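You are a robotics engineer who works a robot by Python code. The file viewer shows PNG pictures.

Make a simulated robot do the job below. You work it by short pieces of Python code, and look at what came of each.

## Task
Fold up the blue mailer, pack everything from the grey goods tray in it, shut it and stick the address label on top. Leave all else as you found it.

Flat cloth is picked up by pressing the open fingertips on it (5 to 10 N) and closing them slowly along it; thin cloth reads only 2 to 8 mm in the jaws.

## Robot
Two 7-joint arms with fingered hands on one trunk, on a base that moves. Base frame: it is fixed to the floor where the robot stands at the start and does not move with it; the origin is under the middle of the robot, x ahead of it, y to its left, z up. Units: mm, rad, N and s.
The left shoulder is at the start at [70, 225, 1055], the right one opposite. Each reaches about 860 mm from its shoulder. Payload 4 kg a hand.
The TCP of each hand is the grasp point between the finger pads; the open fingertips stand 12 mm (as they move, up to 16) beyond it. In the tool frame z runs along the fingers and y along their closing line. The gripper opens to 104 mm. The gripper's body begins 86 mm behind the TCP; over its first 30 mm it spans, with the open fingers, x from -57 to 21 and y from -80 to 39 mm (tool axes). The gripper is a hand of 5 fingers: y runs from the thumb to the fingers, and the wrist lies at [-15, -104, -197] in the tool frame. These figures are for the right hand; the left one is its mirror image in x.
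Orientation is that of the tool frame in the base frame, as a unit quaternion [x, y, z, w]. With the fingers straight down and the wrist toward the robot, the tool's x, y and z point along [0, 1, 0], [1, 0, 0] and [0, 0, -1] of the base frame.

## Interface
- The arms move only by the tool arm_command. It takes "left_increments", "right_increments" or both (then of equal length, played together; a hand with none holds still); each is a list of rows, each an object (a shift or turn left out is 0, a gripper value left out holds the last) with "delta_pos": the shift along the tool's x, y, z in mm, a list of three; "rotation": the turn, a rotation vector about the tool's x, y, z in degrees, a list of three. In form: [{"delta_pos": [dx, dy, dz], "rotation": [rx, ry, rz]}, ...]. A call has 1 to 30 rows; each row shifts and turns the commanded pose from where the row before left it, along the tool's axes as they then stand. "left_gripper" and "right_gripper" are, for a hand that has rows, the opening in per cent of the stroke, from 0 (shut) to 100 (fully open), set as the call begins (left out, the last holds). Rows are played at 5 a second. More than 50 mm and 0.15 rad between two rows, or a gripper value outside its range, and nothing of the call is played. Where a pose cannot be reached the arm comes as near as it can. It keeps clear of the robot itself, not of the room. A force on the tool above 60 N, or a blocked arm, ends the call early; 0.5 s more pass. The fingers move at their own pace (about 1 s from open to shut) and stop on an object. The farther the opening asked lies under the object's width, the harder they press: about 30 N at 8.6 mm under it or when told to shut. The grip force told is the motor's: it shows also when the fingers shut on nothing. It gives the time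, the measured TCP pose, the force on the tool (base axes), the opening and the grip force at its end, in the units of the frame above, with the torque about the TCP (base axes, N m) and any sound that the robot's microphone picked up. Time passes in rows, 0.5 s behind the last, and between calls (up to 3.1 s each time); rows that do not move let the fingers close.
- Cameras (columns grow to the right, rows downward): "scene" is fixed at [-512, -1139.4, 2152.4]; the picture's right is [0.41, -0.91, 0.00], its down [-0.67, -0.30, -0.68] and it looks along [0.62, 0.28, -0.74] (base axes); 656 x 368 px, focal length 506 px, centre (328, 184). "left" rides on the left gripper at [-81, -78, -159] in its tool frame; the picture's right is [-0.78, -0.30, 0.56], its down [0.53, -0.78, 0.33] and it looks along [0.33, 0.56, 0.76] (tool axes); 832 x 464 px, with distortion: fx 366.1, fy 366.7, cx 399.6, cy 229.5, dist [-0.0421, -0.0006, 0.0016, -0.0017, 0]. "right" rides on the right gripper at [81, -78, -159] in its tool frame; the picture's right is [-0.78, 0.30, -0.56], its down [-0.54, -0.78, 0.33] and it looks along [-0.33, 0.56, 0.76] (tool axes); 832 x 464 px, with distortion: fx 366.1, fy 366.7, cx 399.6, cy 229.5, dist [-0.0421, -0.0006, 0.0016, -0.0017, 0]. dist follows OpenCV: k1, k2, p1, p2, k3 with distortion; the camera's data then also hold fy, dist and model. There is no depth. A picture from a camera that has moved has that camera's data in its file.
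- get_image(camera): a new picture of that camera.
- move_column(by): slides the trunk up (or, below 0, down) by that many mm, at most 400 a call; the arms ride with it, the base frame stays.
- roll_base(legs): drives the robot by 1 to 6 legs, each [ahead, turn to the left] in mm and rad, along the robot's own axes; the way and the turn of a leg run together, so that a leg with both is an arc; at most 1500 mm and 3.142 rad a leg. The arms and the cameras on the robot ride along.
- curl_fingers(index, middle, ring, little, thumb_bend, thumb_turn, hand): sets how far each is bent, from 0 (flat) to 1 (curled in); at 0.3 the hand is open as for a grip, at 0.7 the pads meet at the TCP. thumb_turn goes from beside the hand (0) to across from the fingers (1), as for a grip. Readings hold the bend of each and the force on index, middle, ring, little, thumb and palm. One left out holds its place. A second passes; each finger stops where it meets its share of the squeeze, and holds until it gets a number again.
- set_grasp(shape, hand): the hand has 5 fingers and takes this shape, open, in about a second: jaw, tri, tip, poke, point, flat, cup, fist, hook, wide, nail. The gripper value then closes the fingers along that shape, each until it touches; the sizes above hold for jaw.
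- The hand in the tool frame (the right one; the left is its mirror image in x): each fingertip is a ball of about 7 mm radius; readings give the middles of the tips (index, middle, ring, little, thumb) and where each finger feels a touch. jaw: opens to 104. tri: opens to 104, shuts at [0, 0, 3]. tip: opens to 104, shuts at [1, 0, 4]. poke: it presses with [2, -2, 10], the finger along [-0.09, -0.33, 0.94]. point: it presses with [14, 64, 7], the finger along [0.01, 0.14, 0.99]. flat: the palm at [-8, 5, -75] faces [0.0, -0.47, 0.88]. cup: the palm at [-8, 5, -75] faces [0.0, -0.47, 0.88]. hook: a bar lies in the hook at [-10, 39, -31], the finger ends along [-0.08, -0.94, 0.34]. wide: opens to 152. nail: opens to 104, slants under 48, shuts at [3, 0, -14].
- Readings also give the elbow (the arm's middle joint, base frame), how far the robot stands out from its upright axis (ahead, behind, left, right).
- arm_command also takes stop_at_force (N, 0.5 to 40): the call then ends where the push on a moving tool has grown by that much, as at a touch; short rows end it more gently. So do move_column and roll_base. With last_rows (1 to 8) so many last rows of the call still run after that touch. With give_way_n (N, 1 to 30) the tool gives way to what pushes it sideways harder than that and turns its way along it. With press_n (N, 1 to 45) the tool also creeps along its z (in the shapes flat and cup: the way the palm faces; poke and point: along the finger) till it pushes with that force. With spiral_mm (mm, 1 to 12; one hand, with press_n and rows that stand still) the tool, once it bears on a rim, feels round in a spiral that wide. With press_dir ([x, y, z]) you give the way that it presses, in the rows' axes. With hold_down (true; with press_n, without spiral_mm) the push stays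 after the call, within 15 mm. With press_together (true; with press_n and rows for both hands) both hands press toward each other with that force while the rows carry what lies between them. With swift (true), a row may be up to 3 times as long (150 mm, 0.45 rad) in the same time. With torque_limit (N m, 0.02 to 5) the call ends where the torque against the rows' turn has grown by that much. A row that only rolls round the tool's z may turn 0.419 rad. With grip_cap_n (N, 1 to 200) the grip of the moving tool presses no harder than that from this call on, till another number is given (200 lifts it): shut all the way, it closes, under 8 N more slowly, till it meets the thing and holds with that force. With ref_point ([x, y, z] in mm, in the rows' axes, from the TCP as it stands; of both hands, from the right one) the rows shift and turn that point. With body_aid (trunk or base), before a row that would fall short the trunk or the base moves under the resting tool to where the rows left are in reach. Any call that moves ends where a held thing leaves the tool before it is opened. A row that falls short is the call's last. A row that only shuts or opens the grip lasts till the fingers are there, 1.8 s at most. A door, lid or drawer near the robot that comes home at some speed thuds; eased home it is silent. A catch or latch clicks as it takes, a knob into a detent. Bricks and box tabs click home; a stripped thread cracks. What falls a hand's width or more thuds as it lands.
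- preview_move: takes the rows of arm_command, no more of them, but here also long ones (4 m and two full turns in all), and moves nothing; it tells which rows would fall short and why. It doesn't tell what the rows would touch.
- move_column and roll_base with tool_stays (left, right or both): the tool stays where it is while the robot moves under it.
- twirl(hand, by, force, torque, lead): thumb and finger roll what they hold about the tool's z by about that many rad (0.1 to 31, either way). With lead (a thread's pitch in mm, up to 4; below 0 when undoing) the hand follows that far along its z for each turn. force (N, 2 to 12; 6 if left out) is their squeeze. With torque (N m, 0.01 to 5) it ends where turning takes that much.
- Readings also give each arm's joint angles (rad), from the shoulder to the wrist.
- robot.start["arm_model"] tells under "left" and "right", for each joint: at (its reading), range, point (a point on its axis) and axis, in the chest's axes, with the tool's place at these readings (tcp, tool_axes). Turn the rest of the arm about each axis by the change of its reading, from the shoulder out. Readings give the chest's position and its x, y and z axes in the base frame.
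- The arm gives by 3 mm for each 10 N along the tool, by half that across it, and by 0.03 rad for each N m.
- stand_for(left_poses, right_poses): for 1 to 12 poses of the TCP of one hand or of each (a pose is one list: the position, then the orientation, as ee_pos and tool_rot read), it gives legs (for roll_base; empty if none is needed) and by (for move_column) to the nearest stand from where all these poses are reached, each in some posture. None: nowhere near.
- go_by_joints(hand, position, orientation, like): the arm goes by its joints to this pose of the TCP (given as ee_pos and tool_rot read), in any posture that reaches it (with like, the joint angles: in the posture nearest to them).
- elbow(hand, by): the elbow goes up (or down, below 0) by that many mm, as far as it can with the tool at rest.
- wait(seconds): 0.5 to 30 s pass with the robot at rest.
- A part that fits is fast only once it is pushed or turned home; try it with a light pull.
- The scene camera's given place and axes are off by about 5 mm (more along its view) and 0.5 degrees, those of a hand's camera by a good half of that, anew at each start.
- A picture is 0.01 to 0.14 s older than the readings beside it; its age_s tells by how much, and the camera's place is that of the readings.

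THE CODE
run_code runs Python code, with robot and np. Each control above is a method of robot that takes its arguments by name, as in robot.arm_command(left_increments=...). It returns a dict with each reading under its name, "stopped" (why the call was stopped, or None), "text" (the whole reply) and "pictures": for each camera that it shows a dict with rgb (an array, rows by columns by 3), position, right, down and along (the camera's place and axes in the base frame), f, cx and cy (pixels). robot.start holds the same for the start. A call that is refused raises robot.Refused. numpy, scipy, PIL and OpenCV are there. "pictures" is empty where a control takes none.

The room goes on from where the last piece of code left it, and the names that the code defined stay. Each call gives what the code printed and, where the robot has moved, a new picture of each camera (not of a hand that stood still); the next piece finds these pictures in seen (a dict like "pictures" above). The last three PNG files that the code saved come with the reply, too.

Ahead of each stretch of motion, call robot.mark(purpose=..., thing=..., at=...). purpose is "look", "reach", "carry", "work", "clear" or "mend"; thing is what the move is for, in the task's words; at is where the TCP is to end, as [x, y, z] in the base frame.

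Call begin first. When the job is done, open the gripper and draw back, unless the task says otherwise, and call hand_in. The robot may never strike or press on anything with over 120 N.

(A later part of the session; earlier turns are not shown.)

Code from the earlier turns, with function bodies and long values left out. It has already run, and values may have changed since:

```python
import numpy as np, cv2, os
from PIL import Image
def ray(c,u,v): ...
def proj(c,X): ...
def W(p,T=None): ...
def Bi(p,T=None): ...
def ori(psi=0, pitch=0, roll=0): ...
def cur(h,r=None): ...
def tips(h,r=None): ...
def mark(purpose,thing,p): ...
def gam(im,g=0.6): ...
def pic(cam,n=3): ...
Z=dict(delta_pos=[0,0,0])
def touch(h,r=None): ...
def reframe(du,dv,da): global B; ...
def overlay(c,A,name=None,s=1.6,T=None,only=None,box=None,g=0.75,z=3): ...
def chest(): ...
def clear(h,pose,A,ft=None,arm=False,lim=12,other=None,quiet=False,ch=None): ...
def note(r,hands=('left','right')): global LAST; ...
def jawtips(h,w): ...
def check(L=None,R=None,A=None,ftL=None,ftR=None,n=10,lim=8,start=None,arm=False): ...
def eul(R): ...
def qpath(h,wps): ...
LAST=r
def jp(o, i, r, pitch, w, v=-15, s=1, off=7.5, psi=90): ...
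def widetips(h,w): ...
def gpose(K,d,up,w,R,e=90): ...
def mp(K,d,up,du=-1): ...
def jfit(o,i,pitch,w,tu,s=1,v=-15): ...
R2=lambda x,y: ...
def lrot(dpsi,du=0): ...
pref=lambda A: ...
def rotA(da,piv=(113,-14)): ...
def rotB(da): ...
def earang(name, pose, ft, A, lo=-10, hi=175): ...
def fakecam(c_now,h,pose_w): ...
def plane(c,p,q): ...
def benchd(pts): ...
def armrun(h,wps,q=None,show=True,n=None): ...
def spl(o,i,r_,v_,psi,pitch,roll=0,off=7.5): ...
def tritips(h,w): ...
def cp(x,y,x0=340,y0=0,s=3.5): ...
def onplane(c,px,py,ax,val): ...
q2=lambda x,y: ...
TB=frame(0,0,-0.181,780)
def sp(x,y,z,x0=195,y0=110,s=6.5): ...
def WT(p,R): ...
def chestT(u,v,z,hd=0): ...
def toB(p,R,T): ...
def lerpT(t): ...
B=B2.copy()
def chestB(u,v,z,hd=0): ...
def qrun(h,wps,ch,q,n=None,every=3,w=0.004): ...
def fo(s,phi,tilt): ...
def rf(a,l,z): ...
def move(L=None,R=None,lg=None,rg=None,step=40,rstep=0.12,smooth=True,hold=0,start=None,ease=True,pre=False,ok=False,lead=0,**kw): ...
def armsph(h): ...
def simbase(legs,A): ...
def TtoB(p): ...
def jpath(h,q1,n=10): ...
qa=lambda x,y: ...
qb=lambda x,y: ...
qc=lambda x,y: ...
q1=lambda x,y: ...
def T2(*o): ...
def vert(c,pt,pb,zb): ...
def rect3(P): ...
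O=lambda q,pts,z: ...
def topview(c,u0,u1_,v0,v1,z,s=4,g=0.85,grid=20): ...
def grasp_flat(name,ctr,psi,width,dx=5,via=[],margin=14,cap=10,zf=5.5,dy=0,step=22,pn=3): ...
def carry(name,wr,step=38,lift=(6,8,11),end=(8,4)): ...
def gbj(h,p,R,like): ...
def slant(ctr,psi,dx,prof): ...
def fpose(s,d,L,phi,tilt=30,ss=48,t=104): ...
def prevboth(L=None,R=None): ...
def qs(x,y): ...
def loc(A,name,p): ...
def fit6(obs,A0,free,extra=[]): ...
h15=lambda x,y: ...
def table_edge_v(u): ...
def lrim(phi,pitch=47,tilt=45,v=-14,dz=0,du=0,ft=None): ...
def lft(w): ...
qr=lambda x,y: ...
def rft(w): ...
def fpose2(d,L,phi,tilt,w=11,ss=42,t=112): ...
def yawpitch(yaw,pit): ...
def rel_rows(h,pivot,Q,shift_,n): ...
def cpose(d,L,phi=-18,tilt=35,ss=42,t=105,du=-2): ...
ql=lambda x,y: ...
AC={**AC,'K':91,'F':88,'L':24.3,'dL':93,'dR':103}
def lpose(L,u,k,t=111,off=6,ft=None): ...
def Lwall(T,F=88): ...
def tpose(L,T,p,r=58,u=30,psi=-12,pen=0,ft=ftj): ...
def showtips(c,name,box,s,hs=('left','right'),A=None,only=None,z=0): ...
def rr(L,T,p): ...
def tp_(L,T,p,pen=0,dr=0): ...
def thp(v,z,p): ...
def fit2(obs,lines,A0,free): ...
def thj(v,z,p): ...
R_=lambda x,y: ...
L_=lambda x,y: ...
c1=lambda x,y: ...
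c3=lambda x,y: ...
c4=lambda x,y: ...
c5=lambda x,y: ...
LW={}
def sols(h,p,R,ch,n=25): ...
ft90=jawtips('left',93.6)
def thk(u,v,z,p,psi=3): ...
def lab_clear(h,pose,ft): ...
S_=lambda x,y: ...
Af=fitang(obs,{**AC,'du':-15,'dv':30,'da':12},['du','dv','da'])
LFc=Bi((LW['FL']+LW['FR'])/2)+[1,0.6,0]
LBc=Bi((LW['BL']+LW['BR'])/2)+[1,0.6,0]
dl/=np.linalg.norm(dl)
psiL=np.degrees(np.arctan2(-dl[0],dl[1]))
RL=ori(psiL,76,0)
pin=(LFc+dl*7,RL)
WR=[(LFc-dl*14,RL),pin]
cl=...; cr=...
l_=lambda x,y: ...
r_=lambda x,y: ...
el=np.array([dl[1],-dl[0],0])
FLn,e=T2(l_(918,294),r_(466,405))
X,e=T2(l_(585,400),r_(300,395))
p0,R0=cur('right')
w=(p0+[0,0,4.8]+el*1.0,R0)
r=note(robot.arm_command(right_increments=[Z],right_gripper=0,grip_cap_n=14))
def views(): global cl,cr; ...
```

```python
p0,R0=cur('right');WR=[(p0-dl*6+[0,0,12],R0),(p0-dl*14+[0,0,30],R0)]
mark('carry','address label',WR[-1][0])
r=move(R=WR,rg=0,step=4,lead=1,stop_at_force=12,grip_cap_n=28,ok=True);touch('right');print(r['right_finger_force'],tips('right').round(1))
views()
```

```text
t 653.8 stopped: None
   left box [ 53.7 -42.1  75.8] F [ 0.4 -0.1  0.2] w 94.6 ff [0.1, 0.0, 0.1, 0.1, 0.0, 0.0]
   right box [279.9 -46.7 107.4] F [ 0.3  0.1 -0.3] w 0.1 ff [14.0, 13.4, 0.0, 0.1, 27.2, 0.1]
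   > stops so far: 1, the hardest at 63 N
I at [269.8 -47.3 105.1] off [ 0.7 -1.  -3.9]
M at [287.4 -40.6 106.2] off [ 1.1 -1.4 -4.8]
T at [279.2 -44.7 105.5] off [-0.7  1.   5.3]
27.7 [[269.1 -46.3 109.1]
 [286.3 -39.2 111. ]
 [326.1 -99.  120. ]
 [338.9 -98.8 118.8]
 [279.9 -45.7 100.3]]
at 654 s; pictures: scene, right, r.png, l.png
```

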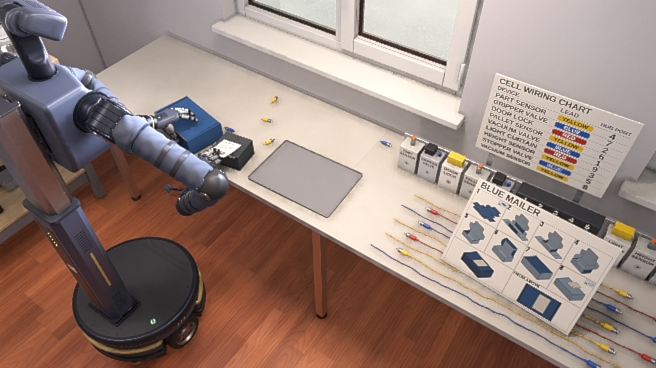

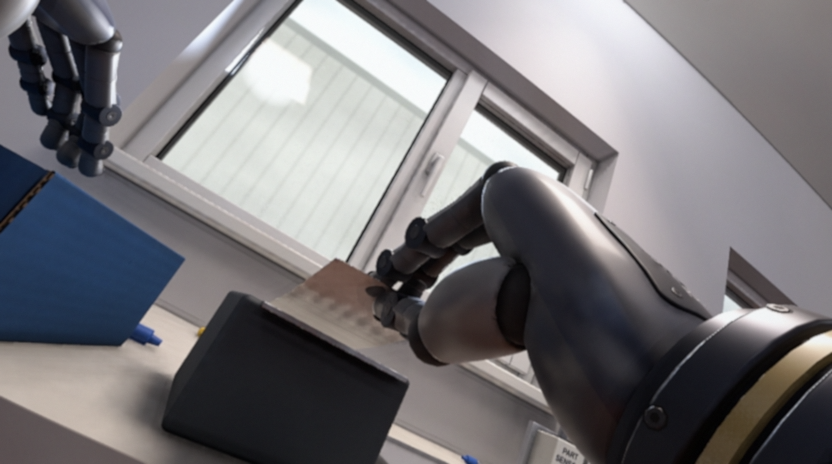

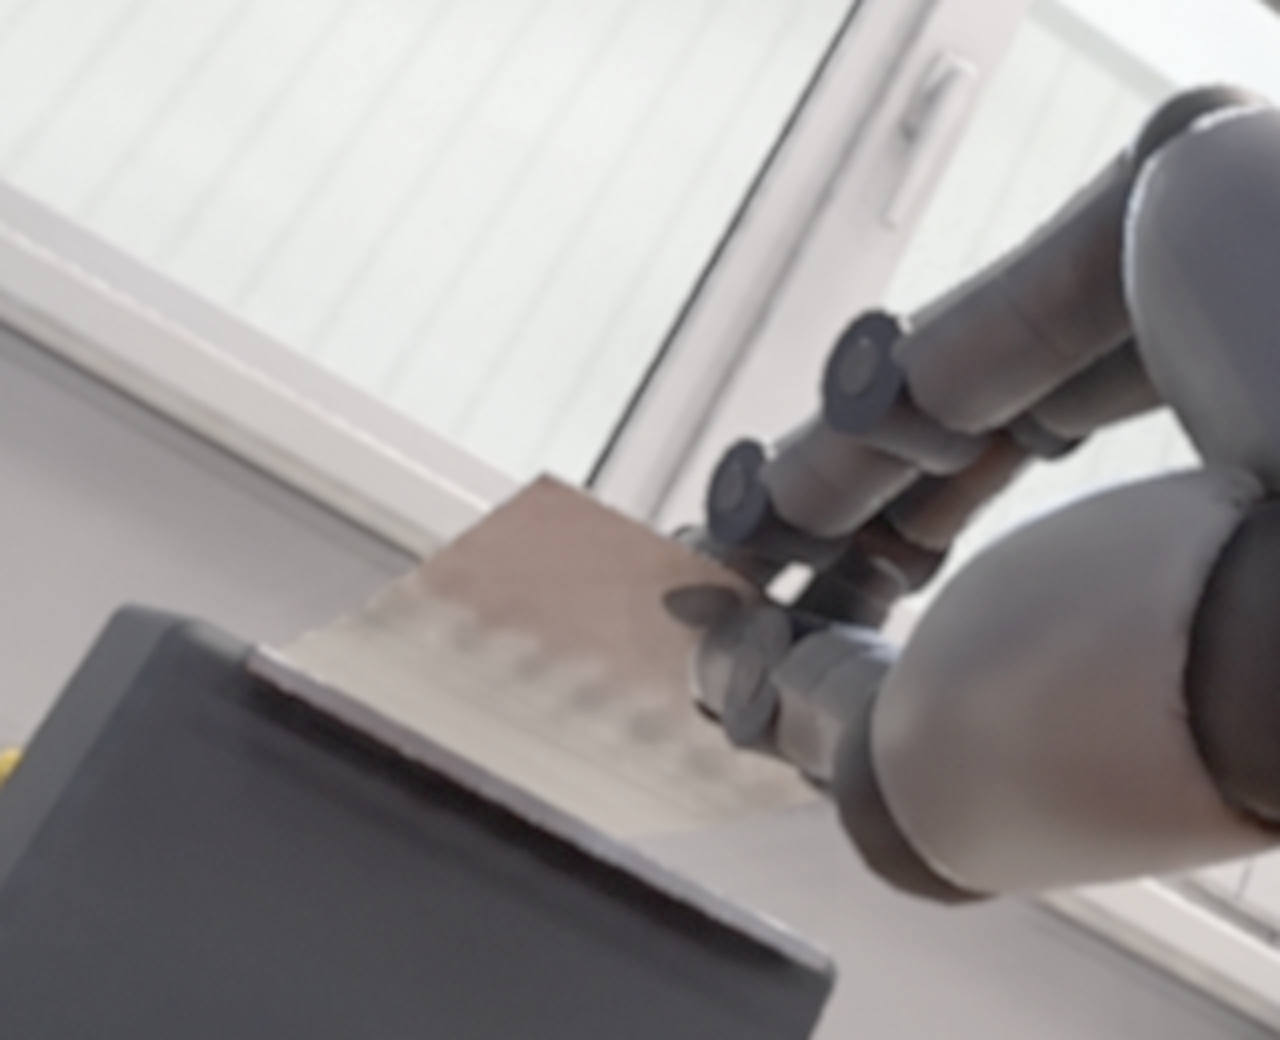

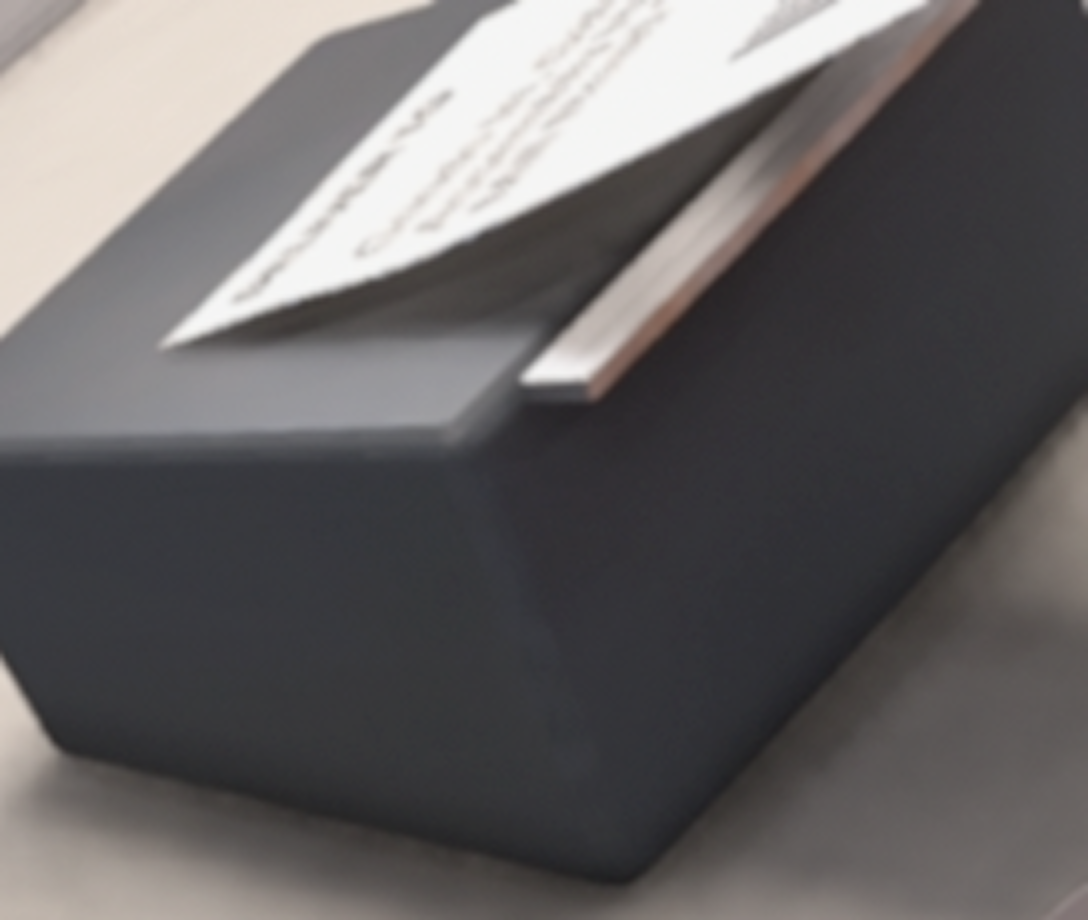

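```python
p0,R0=cur('right');pl,Rl=cur('left')
over=(np.array([0,-52,158.]),ori(0,76,0))
WR=[(p0+[-4,-4,35],R0),(np.array([225,-55,168.]),ori(17,76,0)),(np.array([110,-55,168.]),ori(8,76,0)),over]
stand=(np.array([-75,22,140.]),ori(-68,8,0))
WL=[(pl+[-4,-10,22],Rl),(np.array([10,-42,138.]),ori(-18,20,0)),stand]
ft20=jawtips('left',22)
check(L=WL,R=WR,A=AC,ftL=ft90,ftR=rft(0),n=10,lim=25,arm=True)
qrun('right',[cur('right')]+WR+[(np.array([0,-48,112.]),ori(0,76,0))],chest(),np.array(LAST['right_joint angles']),n=12,every=2)
qrun('left',[cur('left')]+WL+[(np.array([0,35,90.]),ori(-68,3,0)),(np.array([0,-50,90.]),ori(-68,3,0))],chest(),np.array(LAST['left_joint angles']),n=12,every=2)
move(L=WL,R=WR,step=22,rstep=0.08,pre=True)
```

```text
1 left [ 48. -52. 103.] Ttip/F:12 Ttip/L:16 Ttip/T:17 T/F:19 T/L:23 T/T:23
2 left [ 34. -49. 123.] Ttip/F:18 Ttip/L:24 Ttip/T:24
  [280. -47. 107.] [ 0.07  1.1  -1.38  1.86 -1.83 -1.55  2.43] 0 0 elb [ 579. -269.  283.] wr [ 371. -244.   54.]
  [257. -53. 159.] [-0.19  1.1  -1.04  2.08 -1.86 -1.39  2.29] 0 0 elb [ 589. -305.  286.] wr [ 342. -253.  105.]
  [197. -55. 168.] [-0.18  0.88 -1.02  2.12 -1.85 -1.3   2.05] 0 0 elb [ 549. -323.  227.] wr [ 266. -261.  114.]
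  [135. -55. 168.] [-0.14  0.62 -1.03  2.06 -1.86 -1.26  1.85] 0 0 elb [ 485. -337.  172.] wr [ 188. -266.  114.]
  [ 74. -55. 167.] [-0.07  0.38 -1.08  1.93 -1.88 -1.28  1.71] 0 0 elb [ 412. -339.  136.] wr [ 111. -269.  114.]
  [ 12. -53. 163.] [ 0.02  0.17 -1.14  1.74 -1.89 -1.35  1.64] 0 0 elb [ 340. -329.  121.] wr [  35. -269.  109.]
  [  0. -48. 112.] [ 0.04  0.1  -1.15  1.5  -1.92 -1.44  1.77] 0 0 elb [ 313. -326.  120.] wr [  15. -265.   58.]
  [ 54. -42.  76.] [ 0.56  0.35 -1.51  2.   -0.55 -1.38  1.38] 0 0 elb [-264. -315.  182.] wr [  35. -230.  195.]
  [ 23. -46. 132.] [ 0.37  0.42 -1.06  2.23 -0.17 -1.23  0.8 ] 0 0 elb [-275. -367.  165.] wr [ -29. -212.  273.]
  [-14. -31. 139.] [ 0.59  0.63 -1.04  2.18  0.39 -1.01  0.55] 0 0 elb [-346. -341.  226.] wr [-102. -163.  296.]
  [-51.  -6. 140.] [ 0.76  0.72 -1.04  1.98  1.   -0.85 -0.  ] 0 0 elb [-375. -325.  269.] wr [-165. -100.  308.]
  [-74.  17. 140.] [ 0.89  0.66 -1.03  1.7   1.47 -1.   -0.58] 0 0 elb [-367. -291.  287.] wr [-200.  -30.  319.]
  [-14.  33.  99.] [ 0.94  0.46 -1.16  1.54  1.39 -1.01 -0.58] 0 0 elb [-318. -244.  278.] wr [-130.    3.  288.]
  [  0. -50.  90.] [ 0.85  0.59 -1.21  1.86  1.2  -0.99 -0.34] 0 0 elb [-345. -283.  266.] wr [-112.  -79.  282.]
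17 rows: ['every row is in reach']
at 654 s; pictures: scene
```

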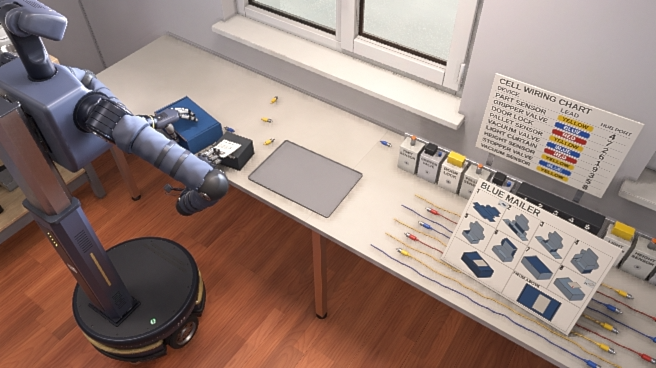

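```python
mark('carry','address label',over[0])
r=move(R=[WR[0],(np.array([250,-54,170.]),ori(19,76,0))],step=18);touch('right')
cl=pic('left');cr=pic('right');cs=pic('scene')
Image.fromarray(cv2.resize(gam(cr['rgb'],0.55)[140:464,100:520],None,fx=3,fy=3,interpolation=cv2.INTER_CUBIC)).save('r.png')
Image.fromarray(cv2.resize(gam(cl['rgb'],0.75)[0:230,500:832],None,fx=3,fy=3,interpolation=cv2.INTER_CUBIC)).save('l.png')
```

```text
t 655.2 stopped: None
   left box [ 53.7 -42.   75.9] F [0.5 0.6 0.1] w 94.6 ff [0.1, 0.1, 0.1, 0.1, 0.0, 0.1]
   right box [250.3 -54.6 168.7] F [-0.   0.6  0.4] w 0.1 ff [13.6, 13.1, 0.0, 0.0, 26.7, 0.0]
   > stops so far: 1, the hardest at 63 N
I at [241.9 -53.2 167.2] off [ 1.5 -0.6 -3.6]
M at [257.6 -48.7 167.8] off [ 0.6 -1.4 -4.5]
T at [249.9 -51.8 166.4] off [-0.4  1.9  4.9]
at 655 s; pictures: scene, right, r.png, l.png
```

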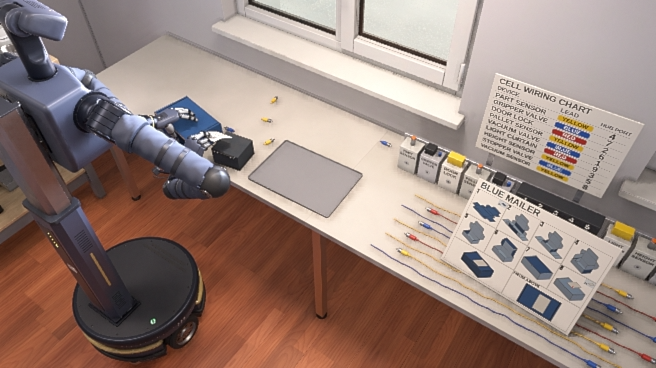

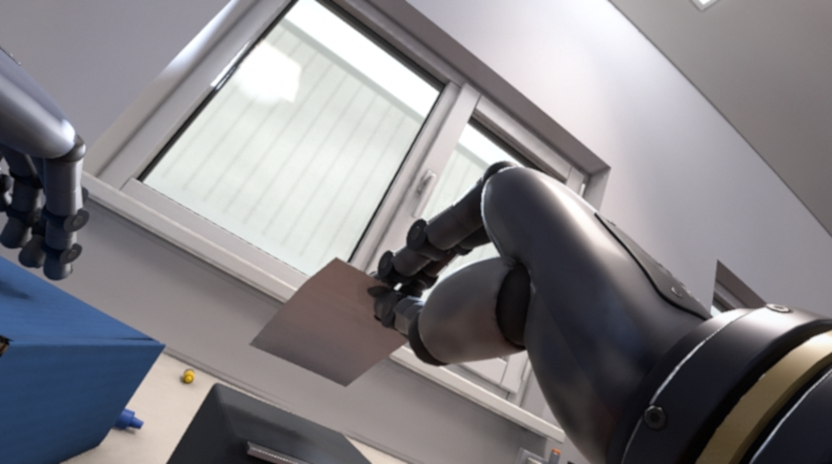

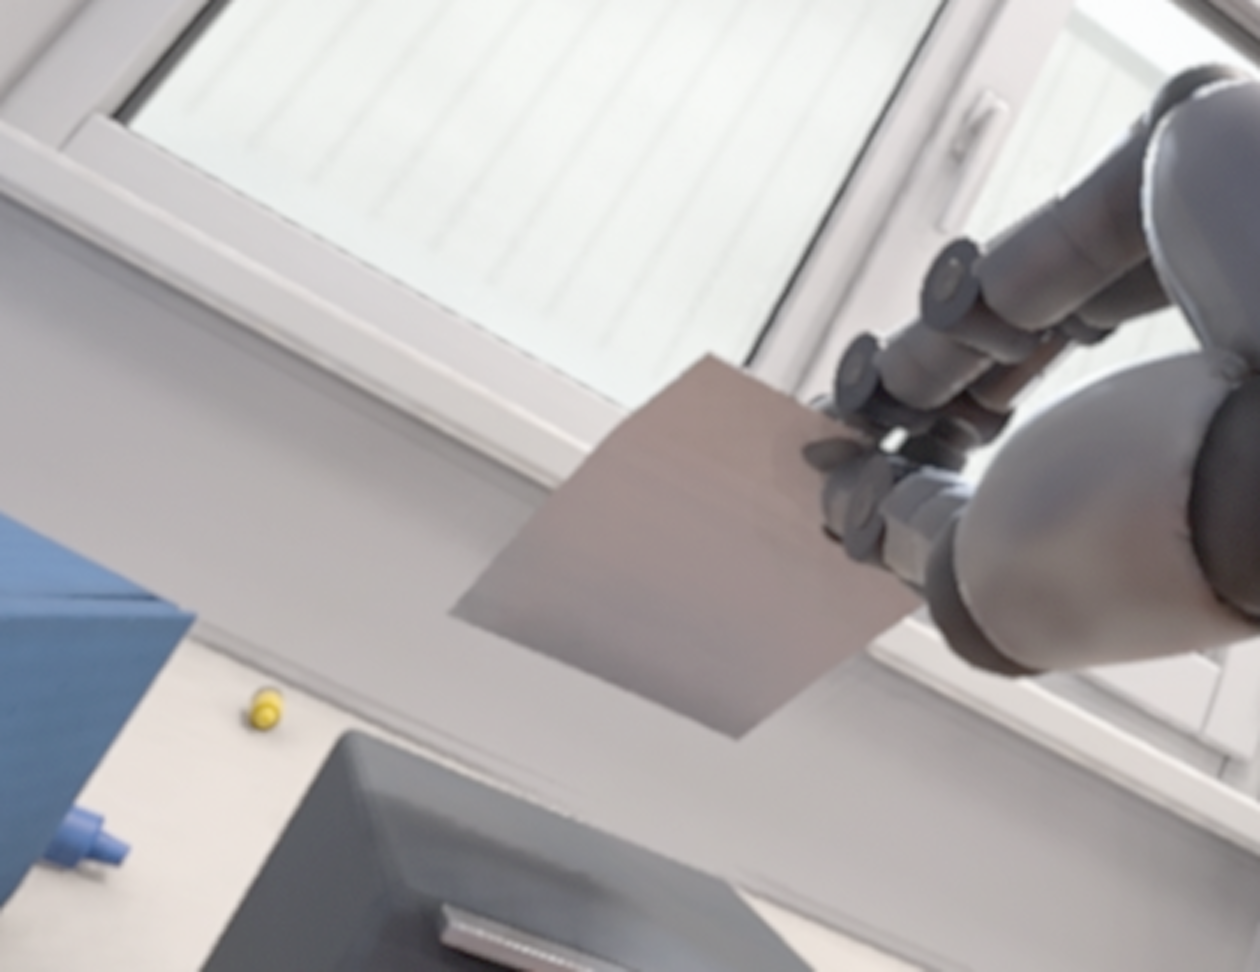

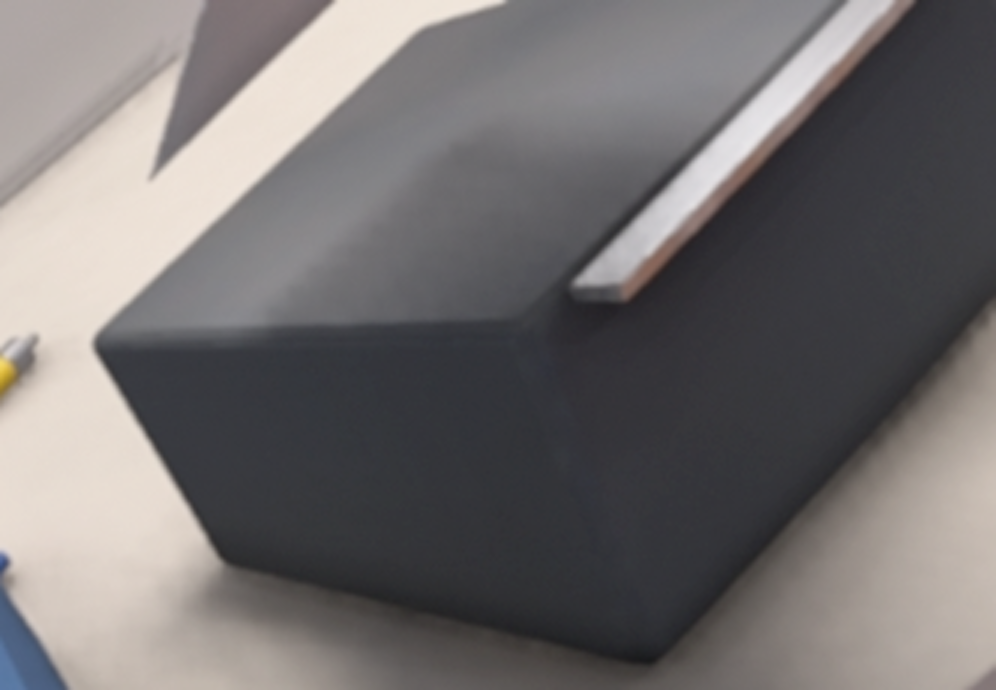

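```python
r_=lambda x,y:cp(x,y,100,140,3)
BLh,e=T2((cl,cp(151,179,500,0,3)),(cr,r_(450,612)));print('BL',BLh,e)
p,R=cur('right');psi=np.radians(eul(R)[0]);fw=np.array([-np.sin(psi),np.cos(psi),0]);rt=np.array([np.cos(psi),np.sin(psi),0])
def rel(X): X=np.array(X)-p;return np.round([X@rt,X@fw,X[2]],1)
print('BL rel',rel(BLh))
def onray(c,px,Xref,dist):
    o,d=ray(c,*px);o=Bi(o);d=d@B[:3,:3];d/=np.linalg.norm(d);b=(Xref-o)@d;h2=dist**2-(np.sum((Xref-o)**2)-b*b)
    return [o+d*(b+s*np.sqrt(max(h2,0))) for s in(-1,1)]
print('BR',[rel(x) for x in onray(cr,r_(738,740),BLh,77)])
print('kink',[rel(x) for x in onray(cr,r_(608,432),BLh,82)],'FL',[rel(x) for x in onray(cr,r_(709,352),BLh,114.5)])
```

```text
BL [185.7  14.9 110.5] [0.7 0.7]
BL rel [-38.5  86.8 -58.2]
BR [array([  7.2,  25.1, -51.8]), array([ 38.2,  93.2, -56.7])]
kink [array([-42.7,  16.1, -16.9]), array([-16.2, 142.8,  -2.6])] FL [array([-41.8, -13.5,  -3.1]), array([ -1.2, 146. ,  32.4])]
at 655 s; pictures: none, as the robot has not moved
```

```python
pl,Rl=cur('left')
over=(np.array([0,-29,152.]),ori(1.5,76,0))
WR=[(np.array([130,-45,170.]),ori(10,76,0)),(np.array([40,-33,163.]),ori(3.5,76,0)),over]
stand=(np.array([-100,15,138.]),ori(-68,8,0))
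WL=[(pl+[-5,-10,26],Rl),(np.array([0,-42,142.]),ori(-20,20,0)),stand]
for w in ((np.array([0,-37,116.]),ori(1.5,66,0)),(np.array([0,-37,120.]),ori(1.5,70,0))):
    clear('right',w,AC,rft(0),lim=15);clear('right',w,AC,rft(16),lim=15)
check(L=WL,R=WR,A=AC,ftL=ft90,ftR=rft(0),n=10,lim=20,arm=True)
if move(L=WL,R=WR,step=22,rstep=0.09,pre=True):
    mark('carry','address label',over[0])
    r=move(L=WL,R=WR,step=22,rstep=0.09,hold=1);touch('right')
    cl=pic('left');cr=pic('right')
    overlay(cl,AC,'l.png',s=1.6,only=['L','F','rR','rL'],z=0);overlay(cr,AC,'r.png',s=1.6,only=['L','F','rR','rL'],z=0)
```

```text
right [  0. -37. 116.] 
right [  0. -37. 116.] T/L:10 T/F:12 T/T:12
right [  0. -37. 120.] 
right [  0. -37. 120.] T/L:13 T/F:13 T/T:14
1 left [ 47. -52. 105.] Ttip/F:12 Ttip/L:16 Ttip/T:16 T/F:19
2 left [ 33. -50. 124.] Ttip/F:19
16 rows: ['every row is in reach']
t 659.1 stopped: None
   left box [-97.9  15.6 135.9] F [-0.5  0.4  0.2] w 94.6 ff [0.0, 0.1, 0.1, 0.0, 0.0, 0.1]
   right box [  1.3 -28.8 152. ] F [ 0.7 -0.3  0. ] w 0.1 ff [13.5, 13.1, 0.1, 0.0, 26.2, 0.0]
   > stops so far: 1, the hardest at 63 N
I at [ -8.1 -25.6 150.3] off [-0.6 -1.7 -3.8]
M at [ 10.  -25.5 151.7] off [ 0.1 -1.7 -3.8]
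T at [  0.7 -26.7 151.1] off [-0.9  1.1  6.2]
at 659 s; pictures: scene, right, left, l.png, r.png
```

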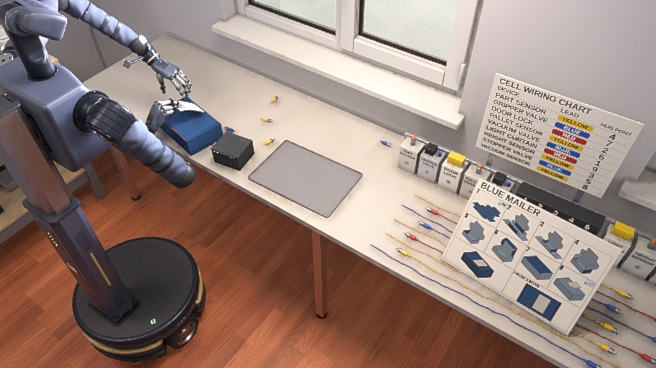

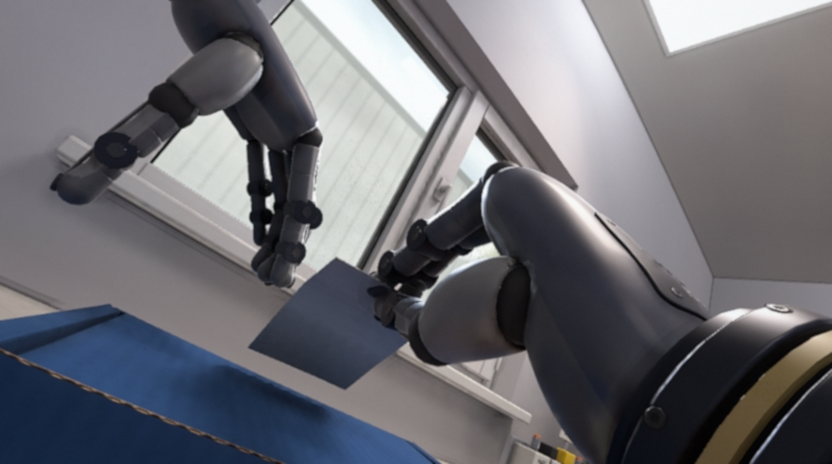

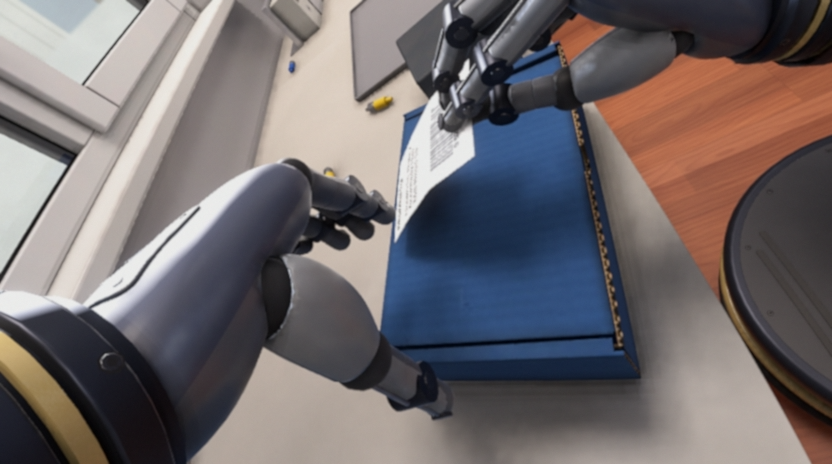

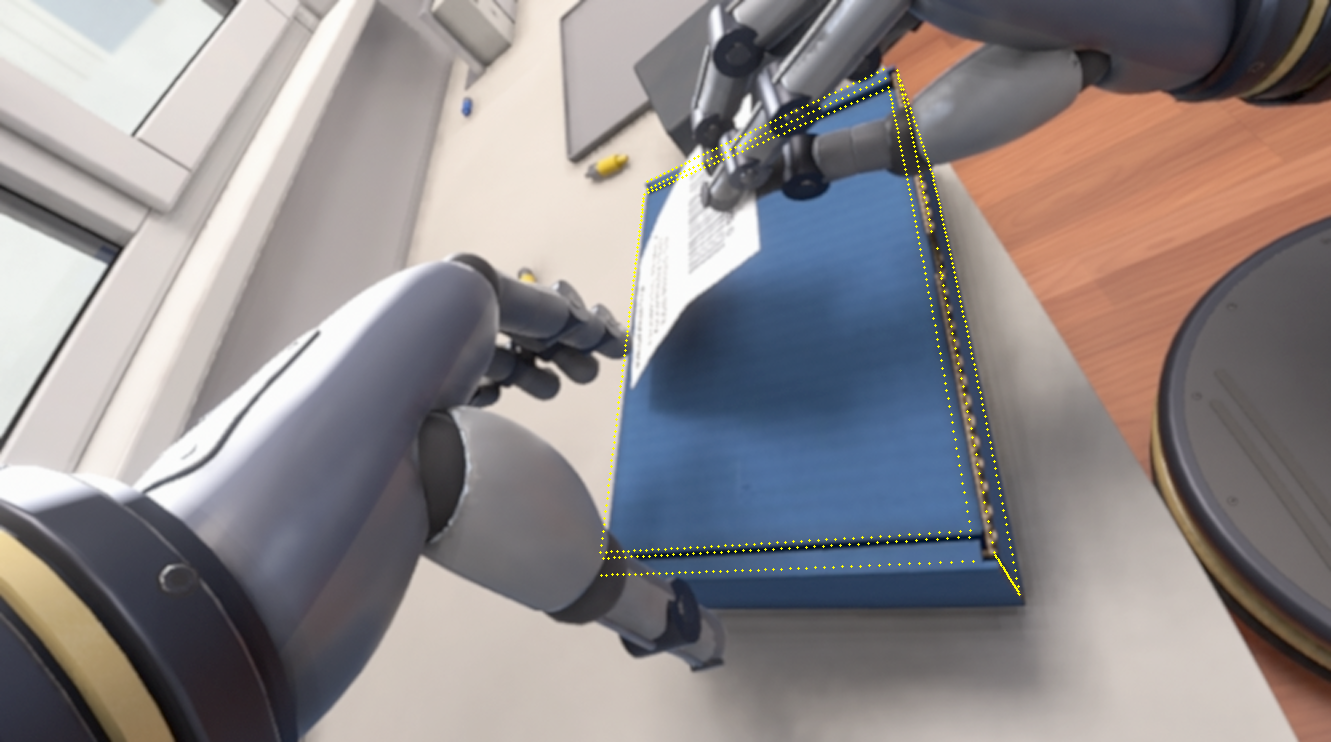

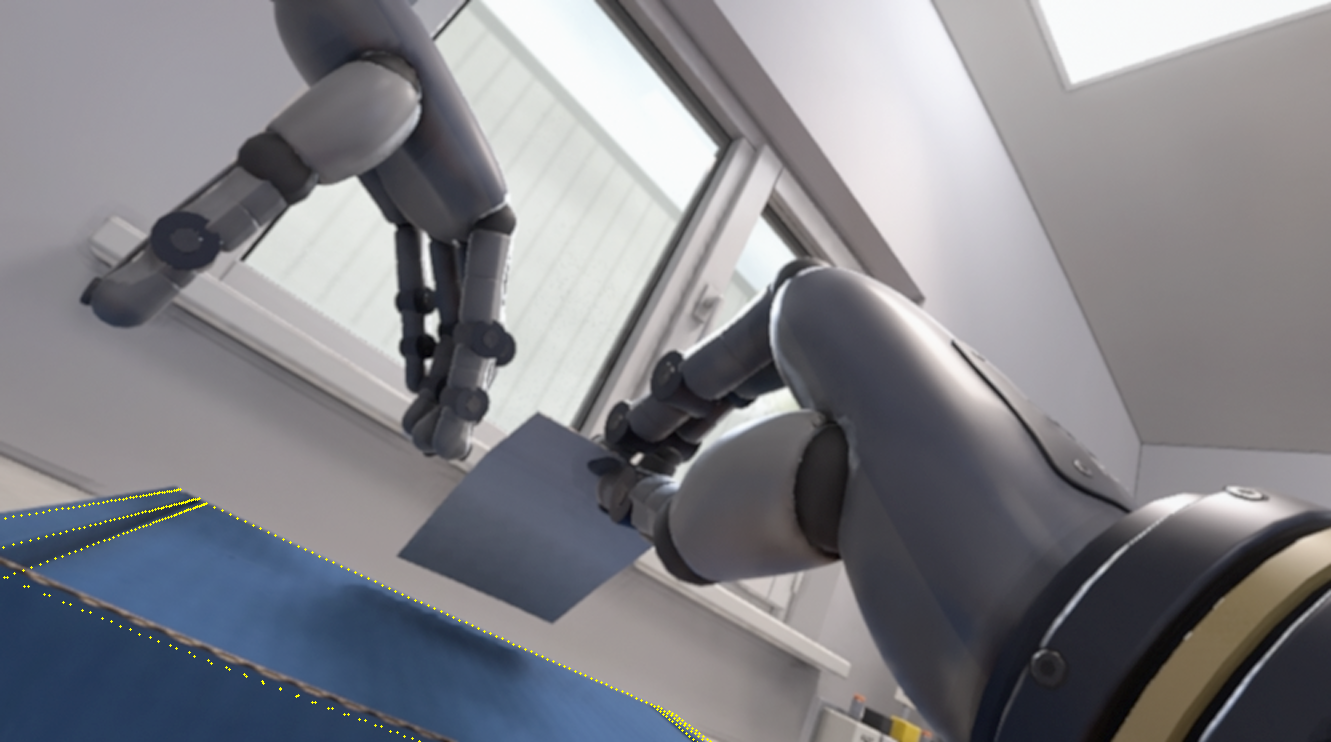

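```python
for n,a,b in (('farL',(632,388),(398,555)),('nearL',(760,248),(538,411)),('farR',(639,258),(552,622))):
    print(n,T2((cl,S_(*a)),(cr,S_(*b))))
Image.fromarray(cv2.resize(gam(cl['rgb'],0.9)[40:270,360:520],None,fx=5,fy=5,interpolation=cv2.INTER_CUBIC)).save('l.png')
print(np.round(eul(cur('right')[1]),1),[np.round(onplane(cl,*S_(*p),2,78),1) for p in ((985,540),(892,72),(646,186))])
```

```text
farL (array([-38.6,  55.4,  93.4]), array([0.1, 0.1]))
nearL (array([-38. , -37.9, 151.5]), array([0.7, 0.7]))
farR (array([35.8, 57.9, 96.1]), array([1.8, 1.8]))
[ 2. 76.  0.] [array([-113.1,  -77.2,   78. ]), array([116. , -76.6,  78. ]), array([116.7,  74.9,  78. ])]
at 659 s; pictures: l.png
```

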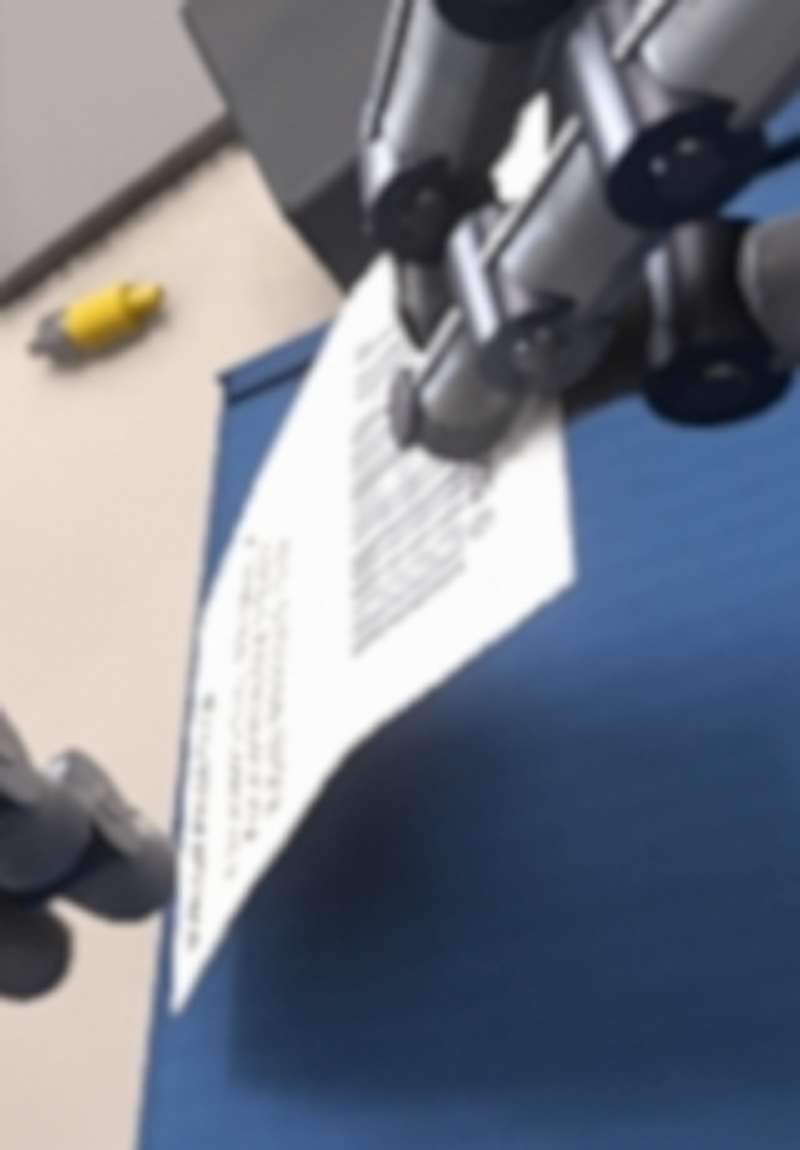

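```python
WR=[(np.array([1.8,-26.3,138.]),ori(1.2,76,0)),(np.array([1.8,-34,126.]),ori(1.2,72,0)),(np.array([1.8,-39,115.]),ori(1.2,67,0))]
lp=(np.array([0,38,101.]),ori(-78,1,0))
WL=[(np.array([-45,32,130.]),ori(-74,5,0)),(np.array([-8,38,114.]),ori(-78,1,0)),lp]
check(L=WL,R=WR,A=AC,ftL=ft20,ftR=rft(0),n=8,lim=20,arm=True)
print((ft20@lp[1].T+lp[0]).round())
if move(L=WL,R=WR,step=14,rstep=0.06,pre=True):
    mark('carry','address label',WR[-1][0])
    r=move(L=WL,R=WR,lg=20,step=14,rstep=0.06);touch('right');touch('left')
    cl=pic('left');cr=pic('right')
    overlay(cl,AC,'l.png',s=1.6,only=['L','F','rR','rL'],z=0);overlay(cr,AC,'r.png',s=1.6,only=['L','F','rR','rL'],z=0)
    print(tips('left').round(1))
```

```text
7 right [  2. -38. 117.] T/F:19 T/L:20
8 left [  0.  38. 101.] Mtip/L:12 Ttip/L:12 Itip/L:12 Rtip/L:16 Rtip/K:16 M/L:18
8 right [  2. -39. 115.] T/F:17 T/L:18 T/T:19
[[ 19.  36.  97.]
 [ 15.  53.  97.]
 [ 13.  69. 101.]
 [ 11.  83. 112.]
 [-19.  34.  98.]]
9 rows: ['every row is in reach']
t 661.4 stopped: None
   left box [  1.   36.1 104.4] F [-0.4  0.3  0.4] w 21.1 ff [0.0, 0.0, 0.0, 0.1, 0.1, 0.0]
   right box [  0.5 -38.4 116.2] F [ 0.2 -1.4  0.6] w 0.1 ff [13.5, 13.0, 0.1, 0.0, 26.3, 0.0]
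   > stops so far: 1, the hardest at 63 N
I at [ -7.8 -35.4 113.9] off [-0.4 -1.5 -3.3]
M at [  9.1 -36.1 115. ] off [ 0.9 -2.1 -4.1]
T at [-1.000e-01 -3.550e+01  1.142e+02] off [-1.   3.1  5.2]
no touch
[[ 18.9  33.9 100.5]
 [ 16.   51.  100.6]
 [ 13.2  67.1 104.4]
 [ 11.7  80.5 116.7]
 [-16.6  32.  100.8]]
at 661 s; pictures: scene, right, left, l.png, r.png
```

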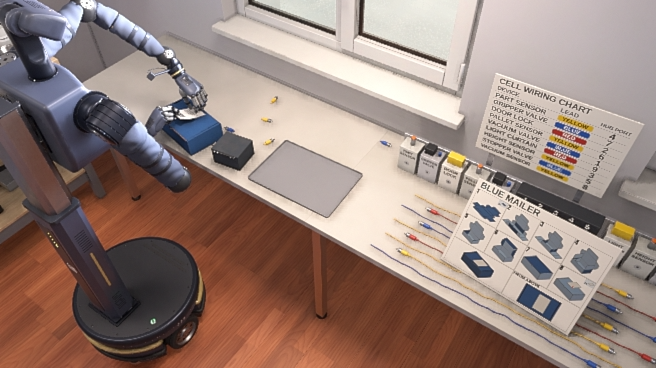

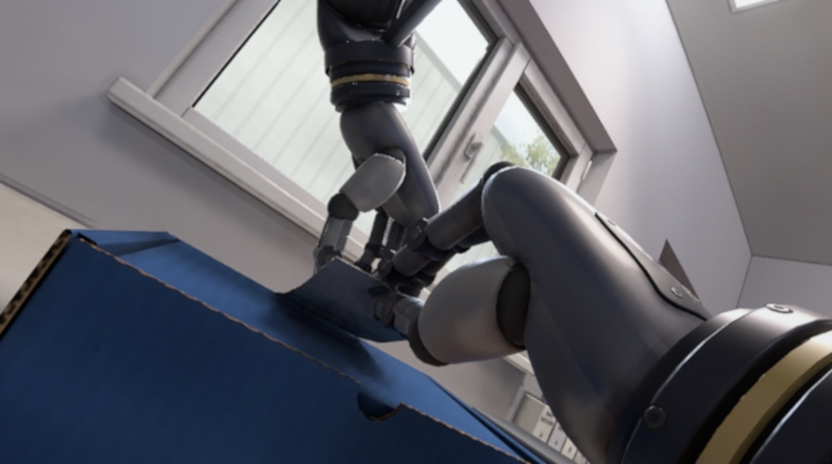

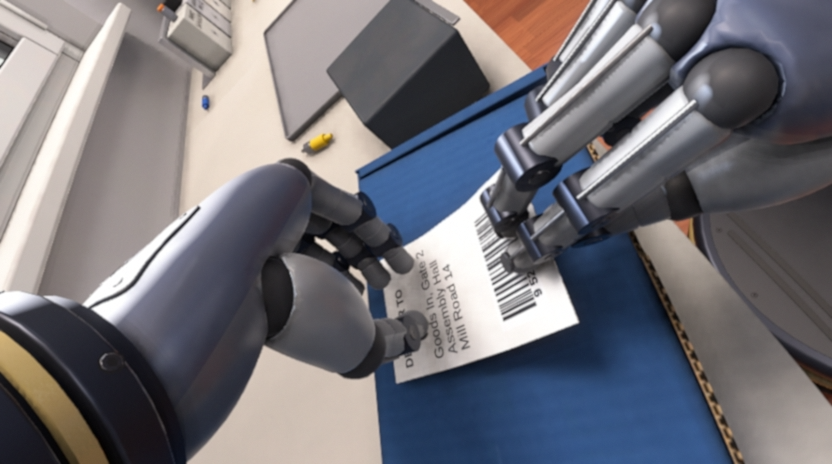

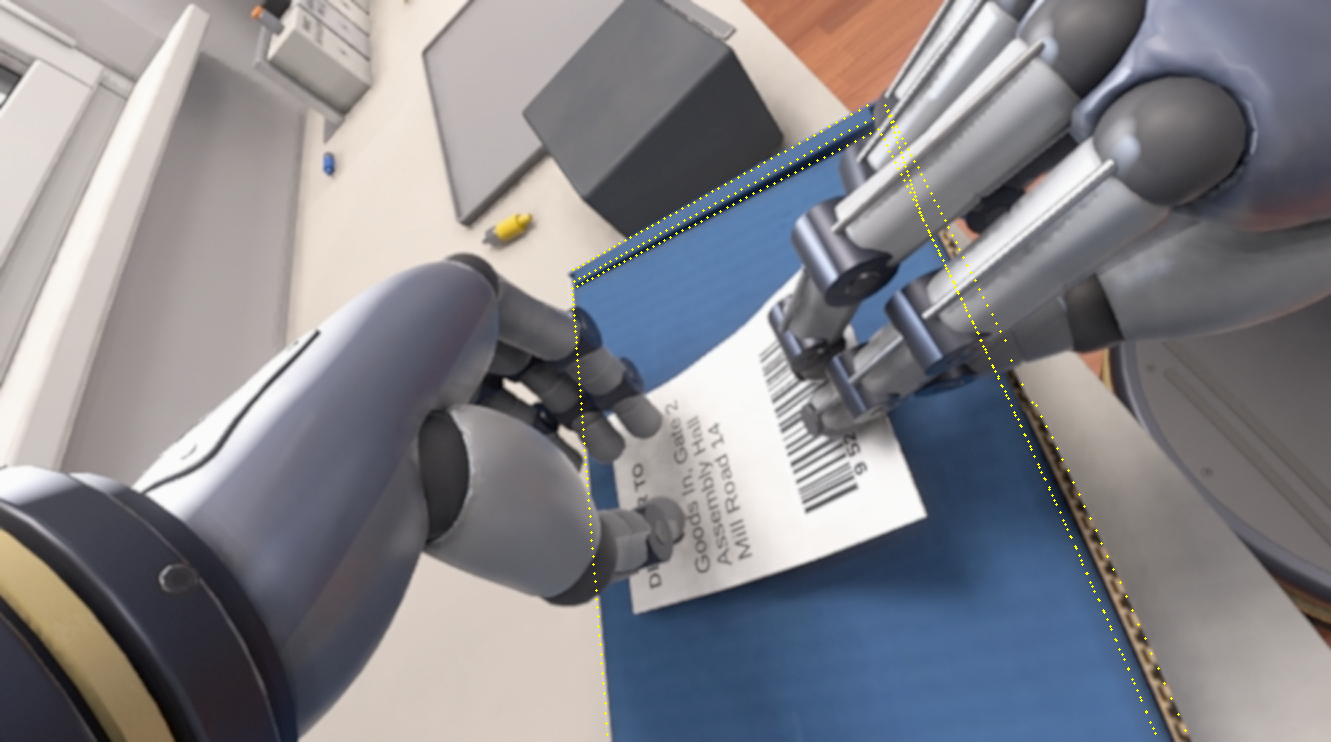

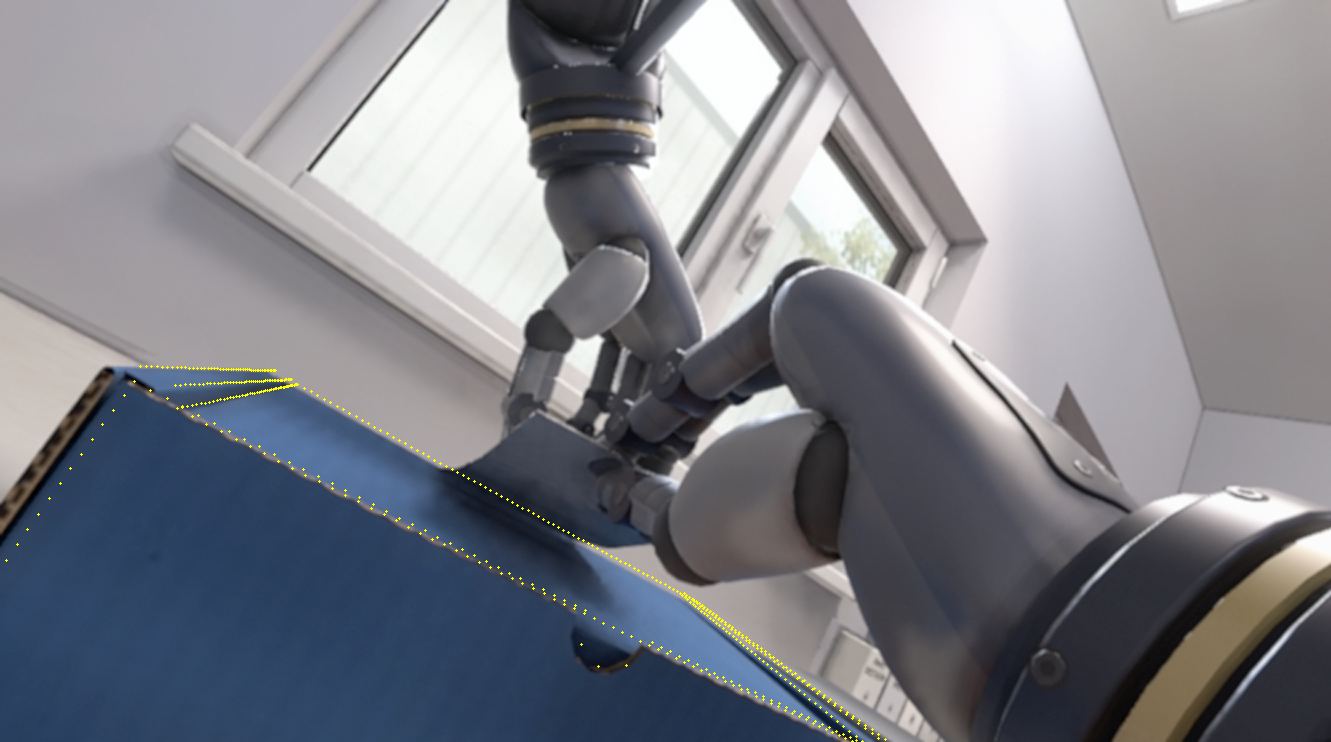

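```python
for n,p in (('farL',(633,613)),('far edge',(614,462)),('lid back',(598,620)),('lid back2',(577,300))): print(n,np.round(onplane(cl,*S_(*p),2,78.8),1))
print('nearL',T2((cl,S_(927,517)),(cr,S_(538,411))),'right edge',np.round(onplane(cl,*S_(650,391),2,81),1))
```

```text
farL [-39.9  59.8  78.8]
far edge [16.3 61.2 78.8]
lid back [-39.7  75.2  78.8]
lid back2 [101.   72.7  78.8]
nearL (array([-38.8, -46.2, 115. ]), array([0.2, 0.2])) right edge [38.6 39.2 81. ]
at 661 s; pictures: none, as the robot has not moved
```

```python
p0,R0=cur('left');mark('work','address label',p0+[-1,2,-15])
dv=[float(v) for v in R0.T@np.array([0,0,-1.])]
rows=[dict(delta_pos=[float(v) for v in R0.T@np.array([-0.5,1,-4.5])])]*2+[Z]*4
r=note(robot.arm_command(left_increments=rows,press_n=7,press_dir=dv,hold_down=True));touch('left');touch('right')
cl=pic('left');cr=pic('right')
overlay(cl,AC,'l.png',s=3,only=['L'],z=0,box=(300,100,700,464));overlay(cr,AC,'r.png',s=4,only=['L'],z=0,box=(200,180,500,440))
```

```text
t 662.8 stopped: None
   left box [-0.2 37.8 90.6] F [ 0.4 -0.9  6.5] w 21.7 ff [0.0, 2.1, 0.1, 0.0, 4.8, 0.1]
   right box [  0.8 -38.4 116. ] F [-0.3  1.1 -0.9] w 0.1 ff [14.2, 11.9, 0.0, 0.0, 26.2, 0.0]
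   > stops so far: 1, the hardest at 63 N
M at [11.9 53.5 79.4] off [-2.8  0.8 -7.1]
T at [-20.4  29.5  78.9] off [-2.6 -4.2 -8.1]
I at [ -7.3 -35.5 113. ] off [-0.3 -1.6 -4. ]
M at [  8.7 -35.6 113.6] off [ 0.  -1.4 -3.4]
T at [  0.9 -35.6 113.4] off [-0.3  3.   4.6]
at 663 s; pictures: scene, left, l.png, r.png
```

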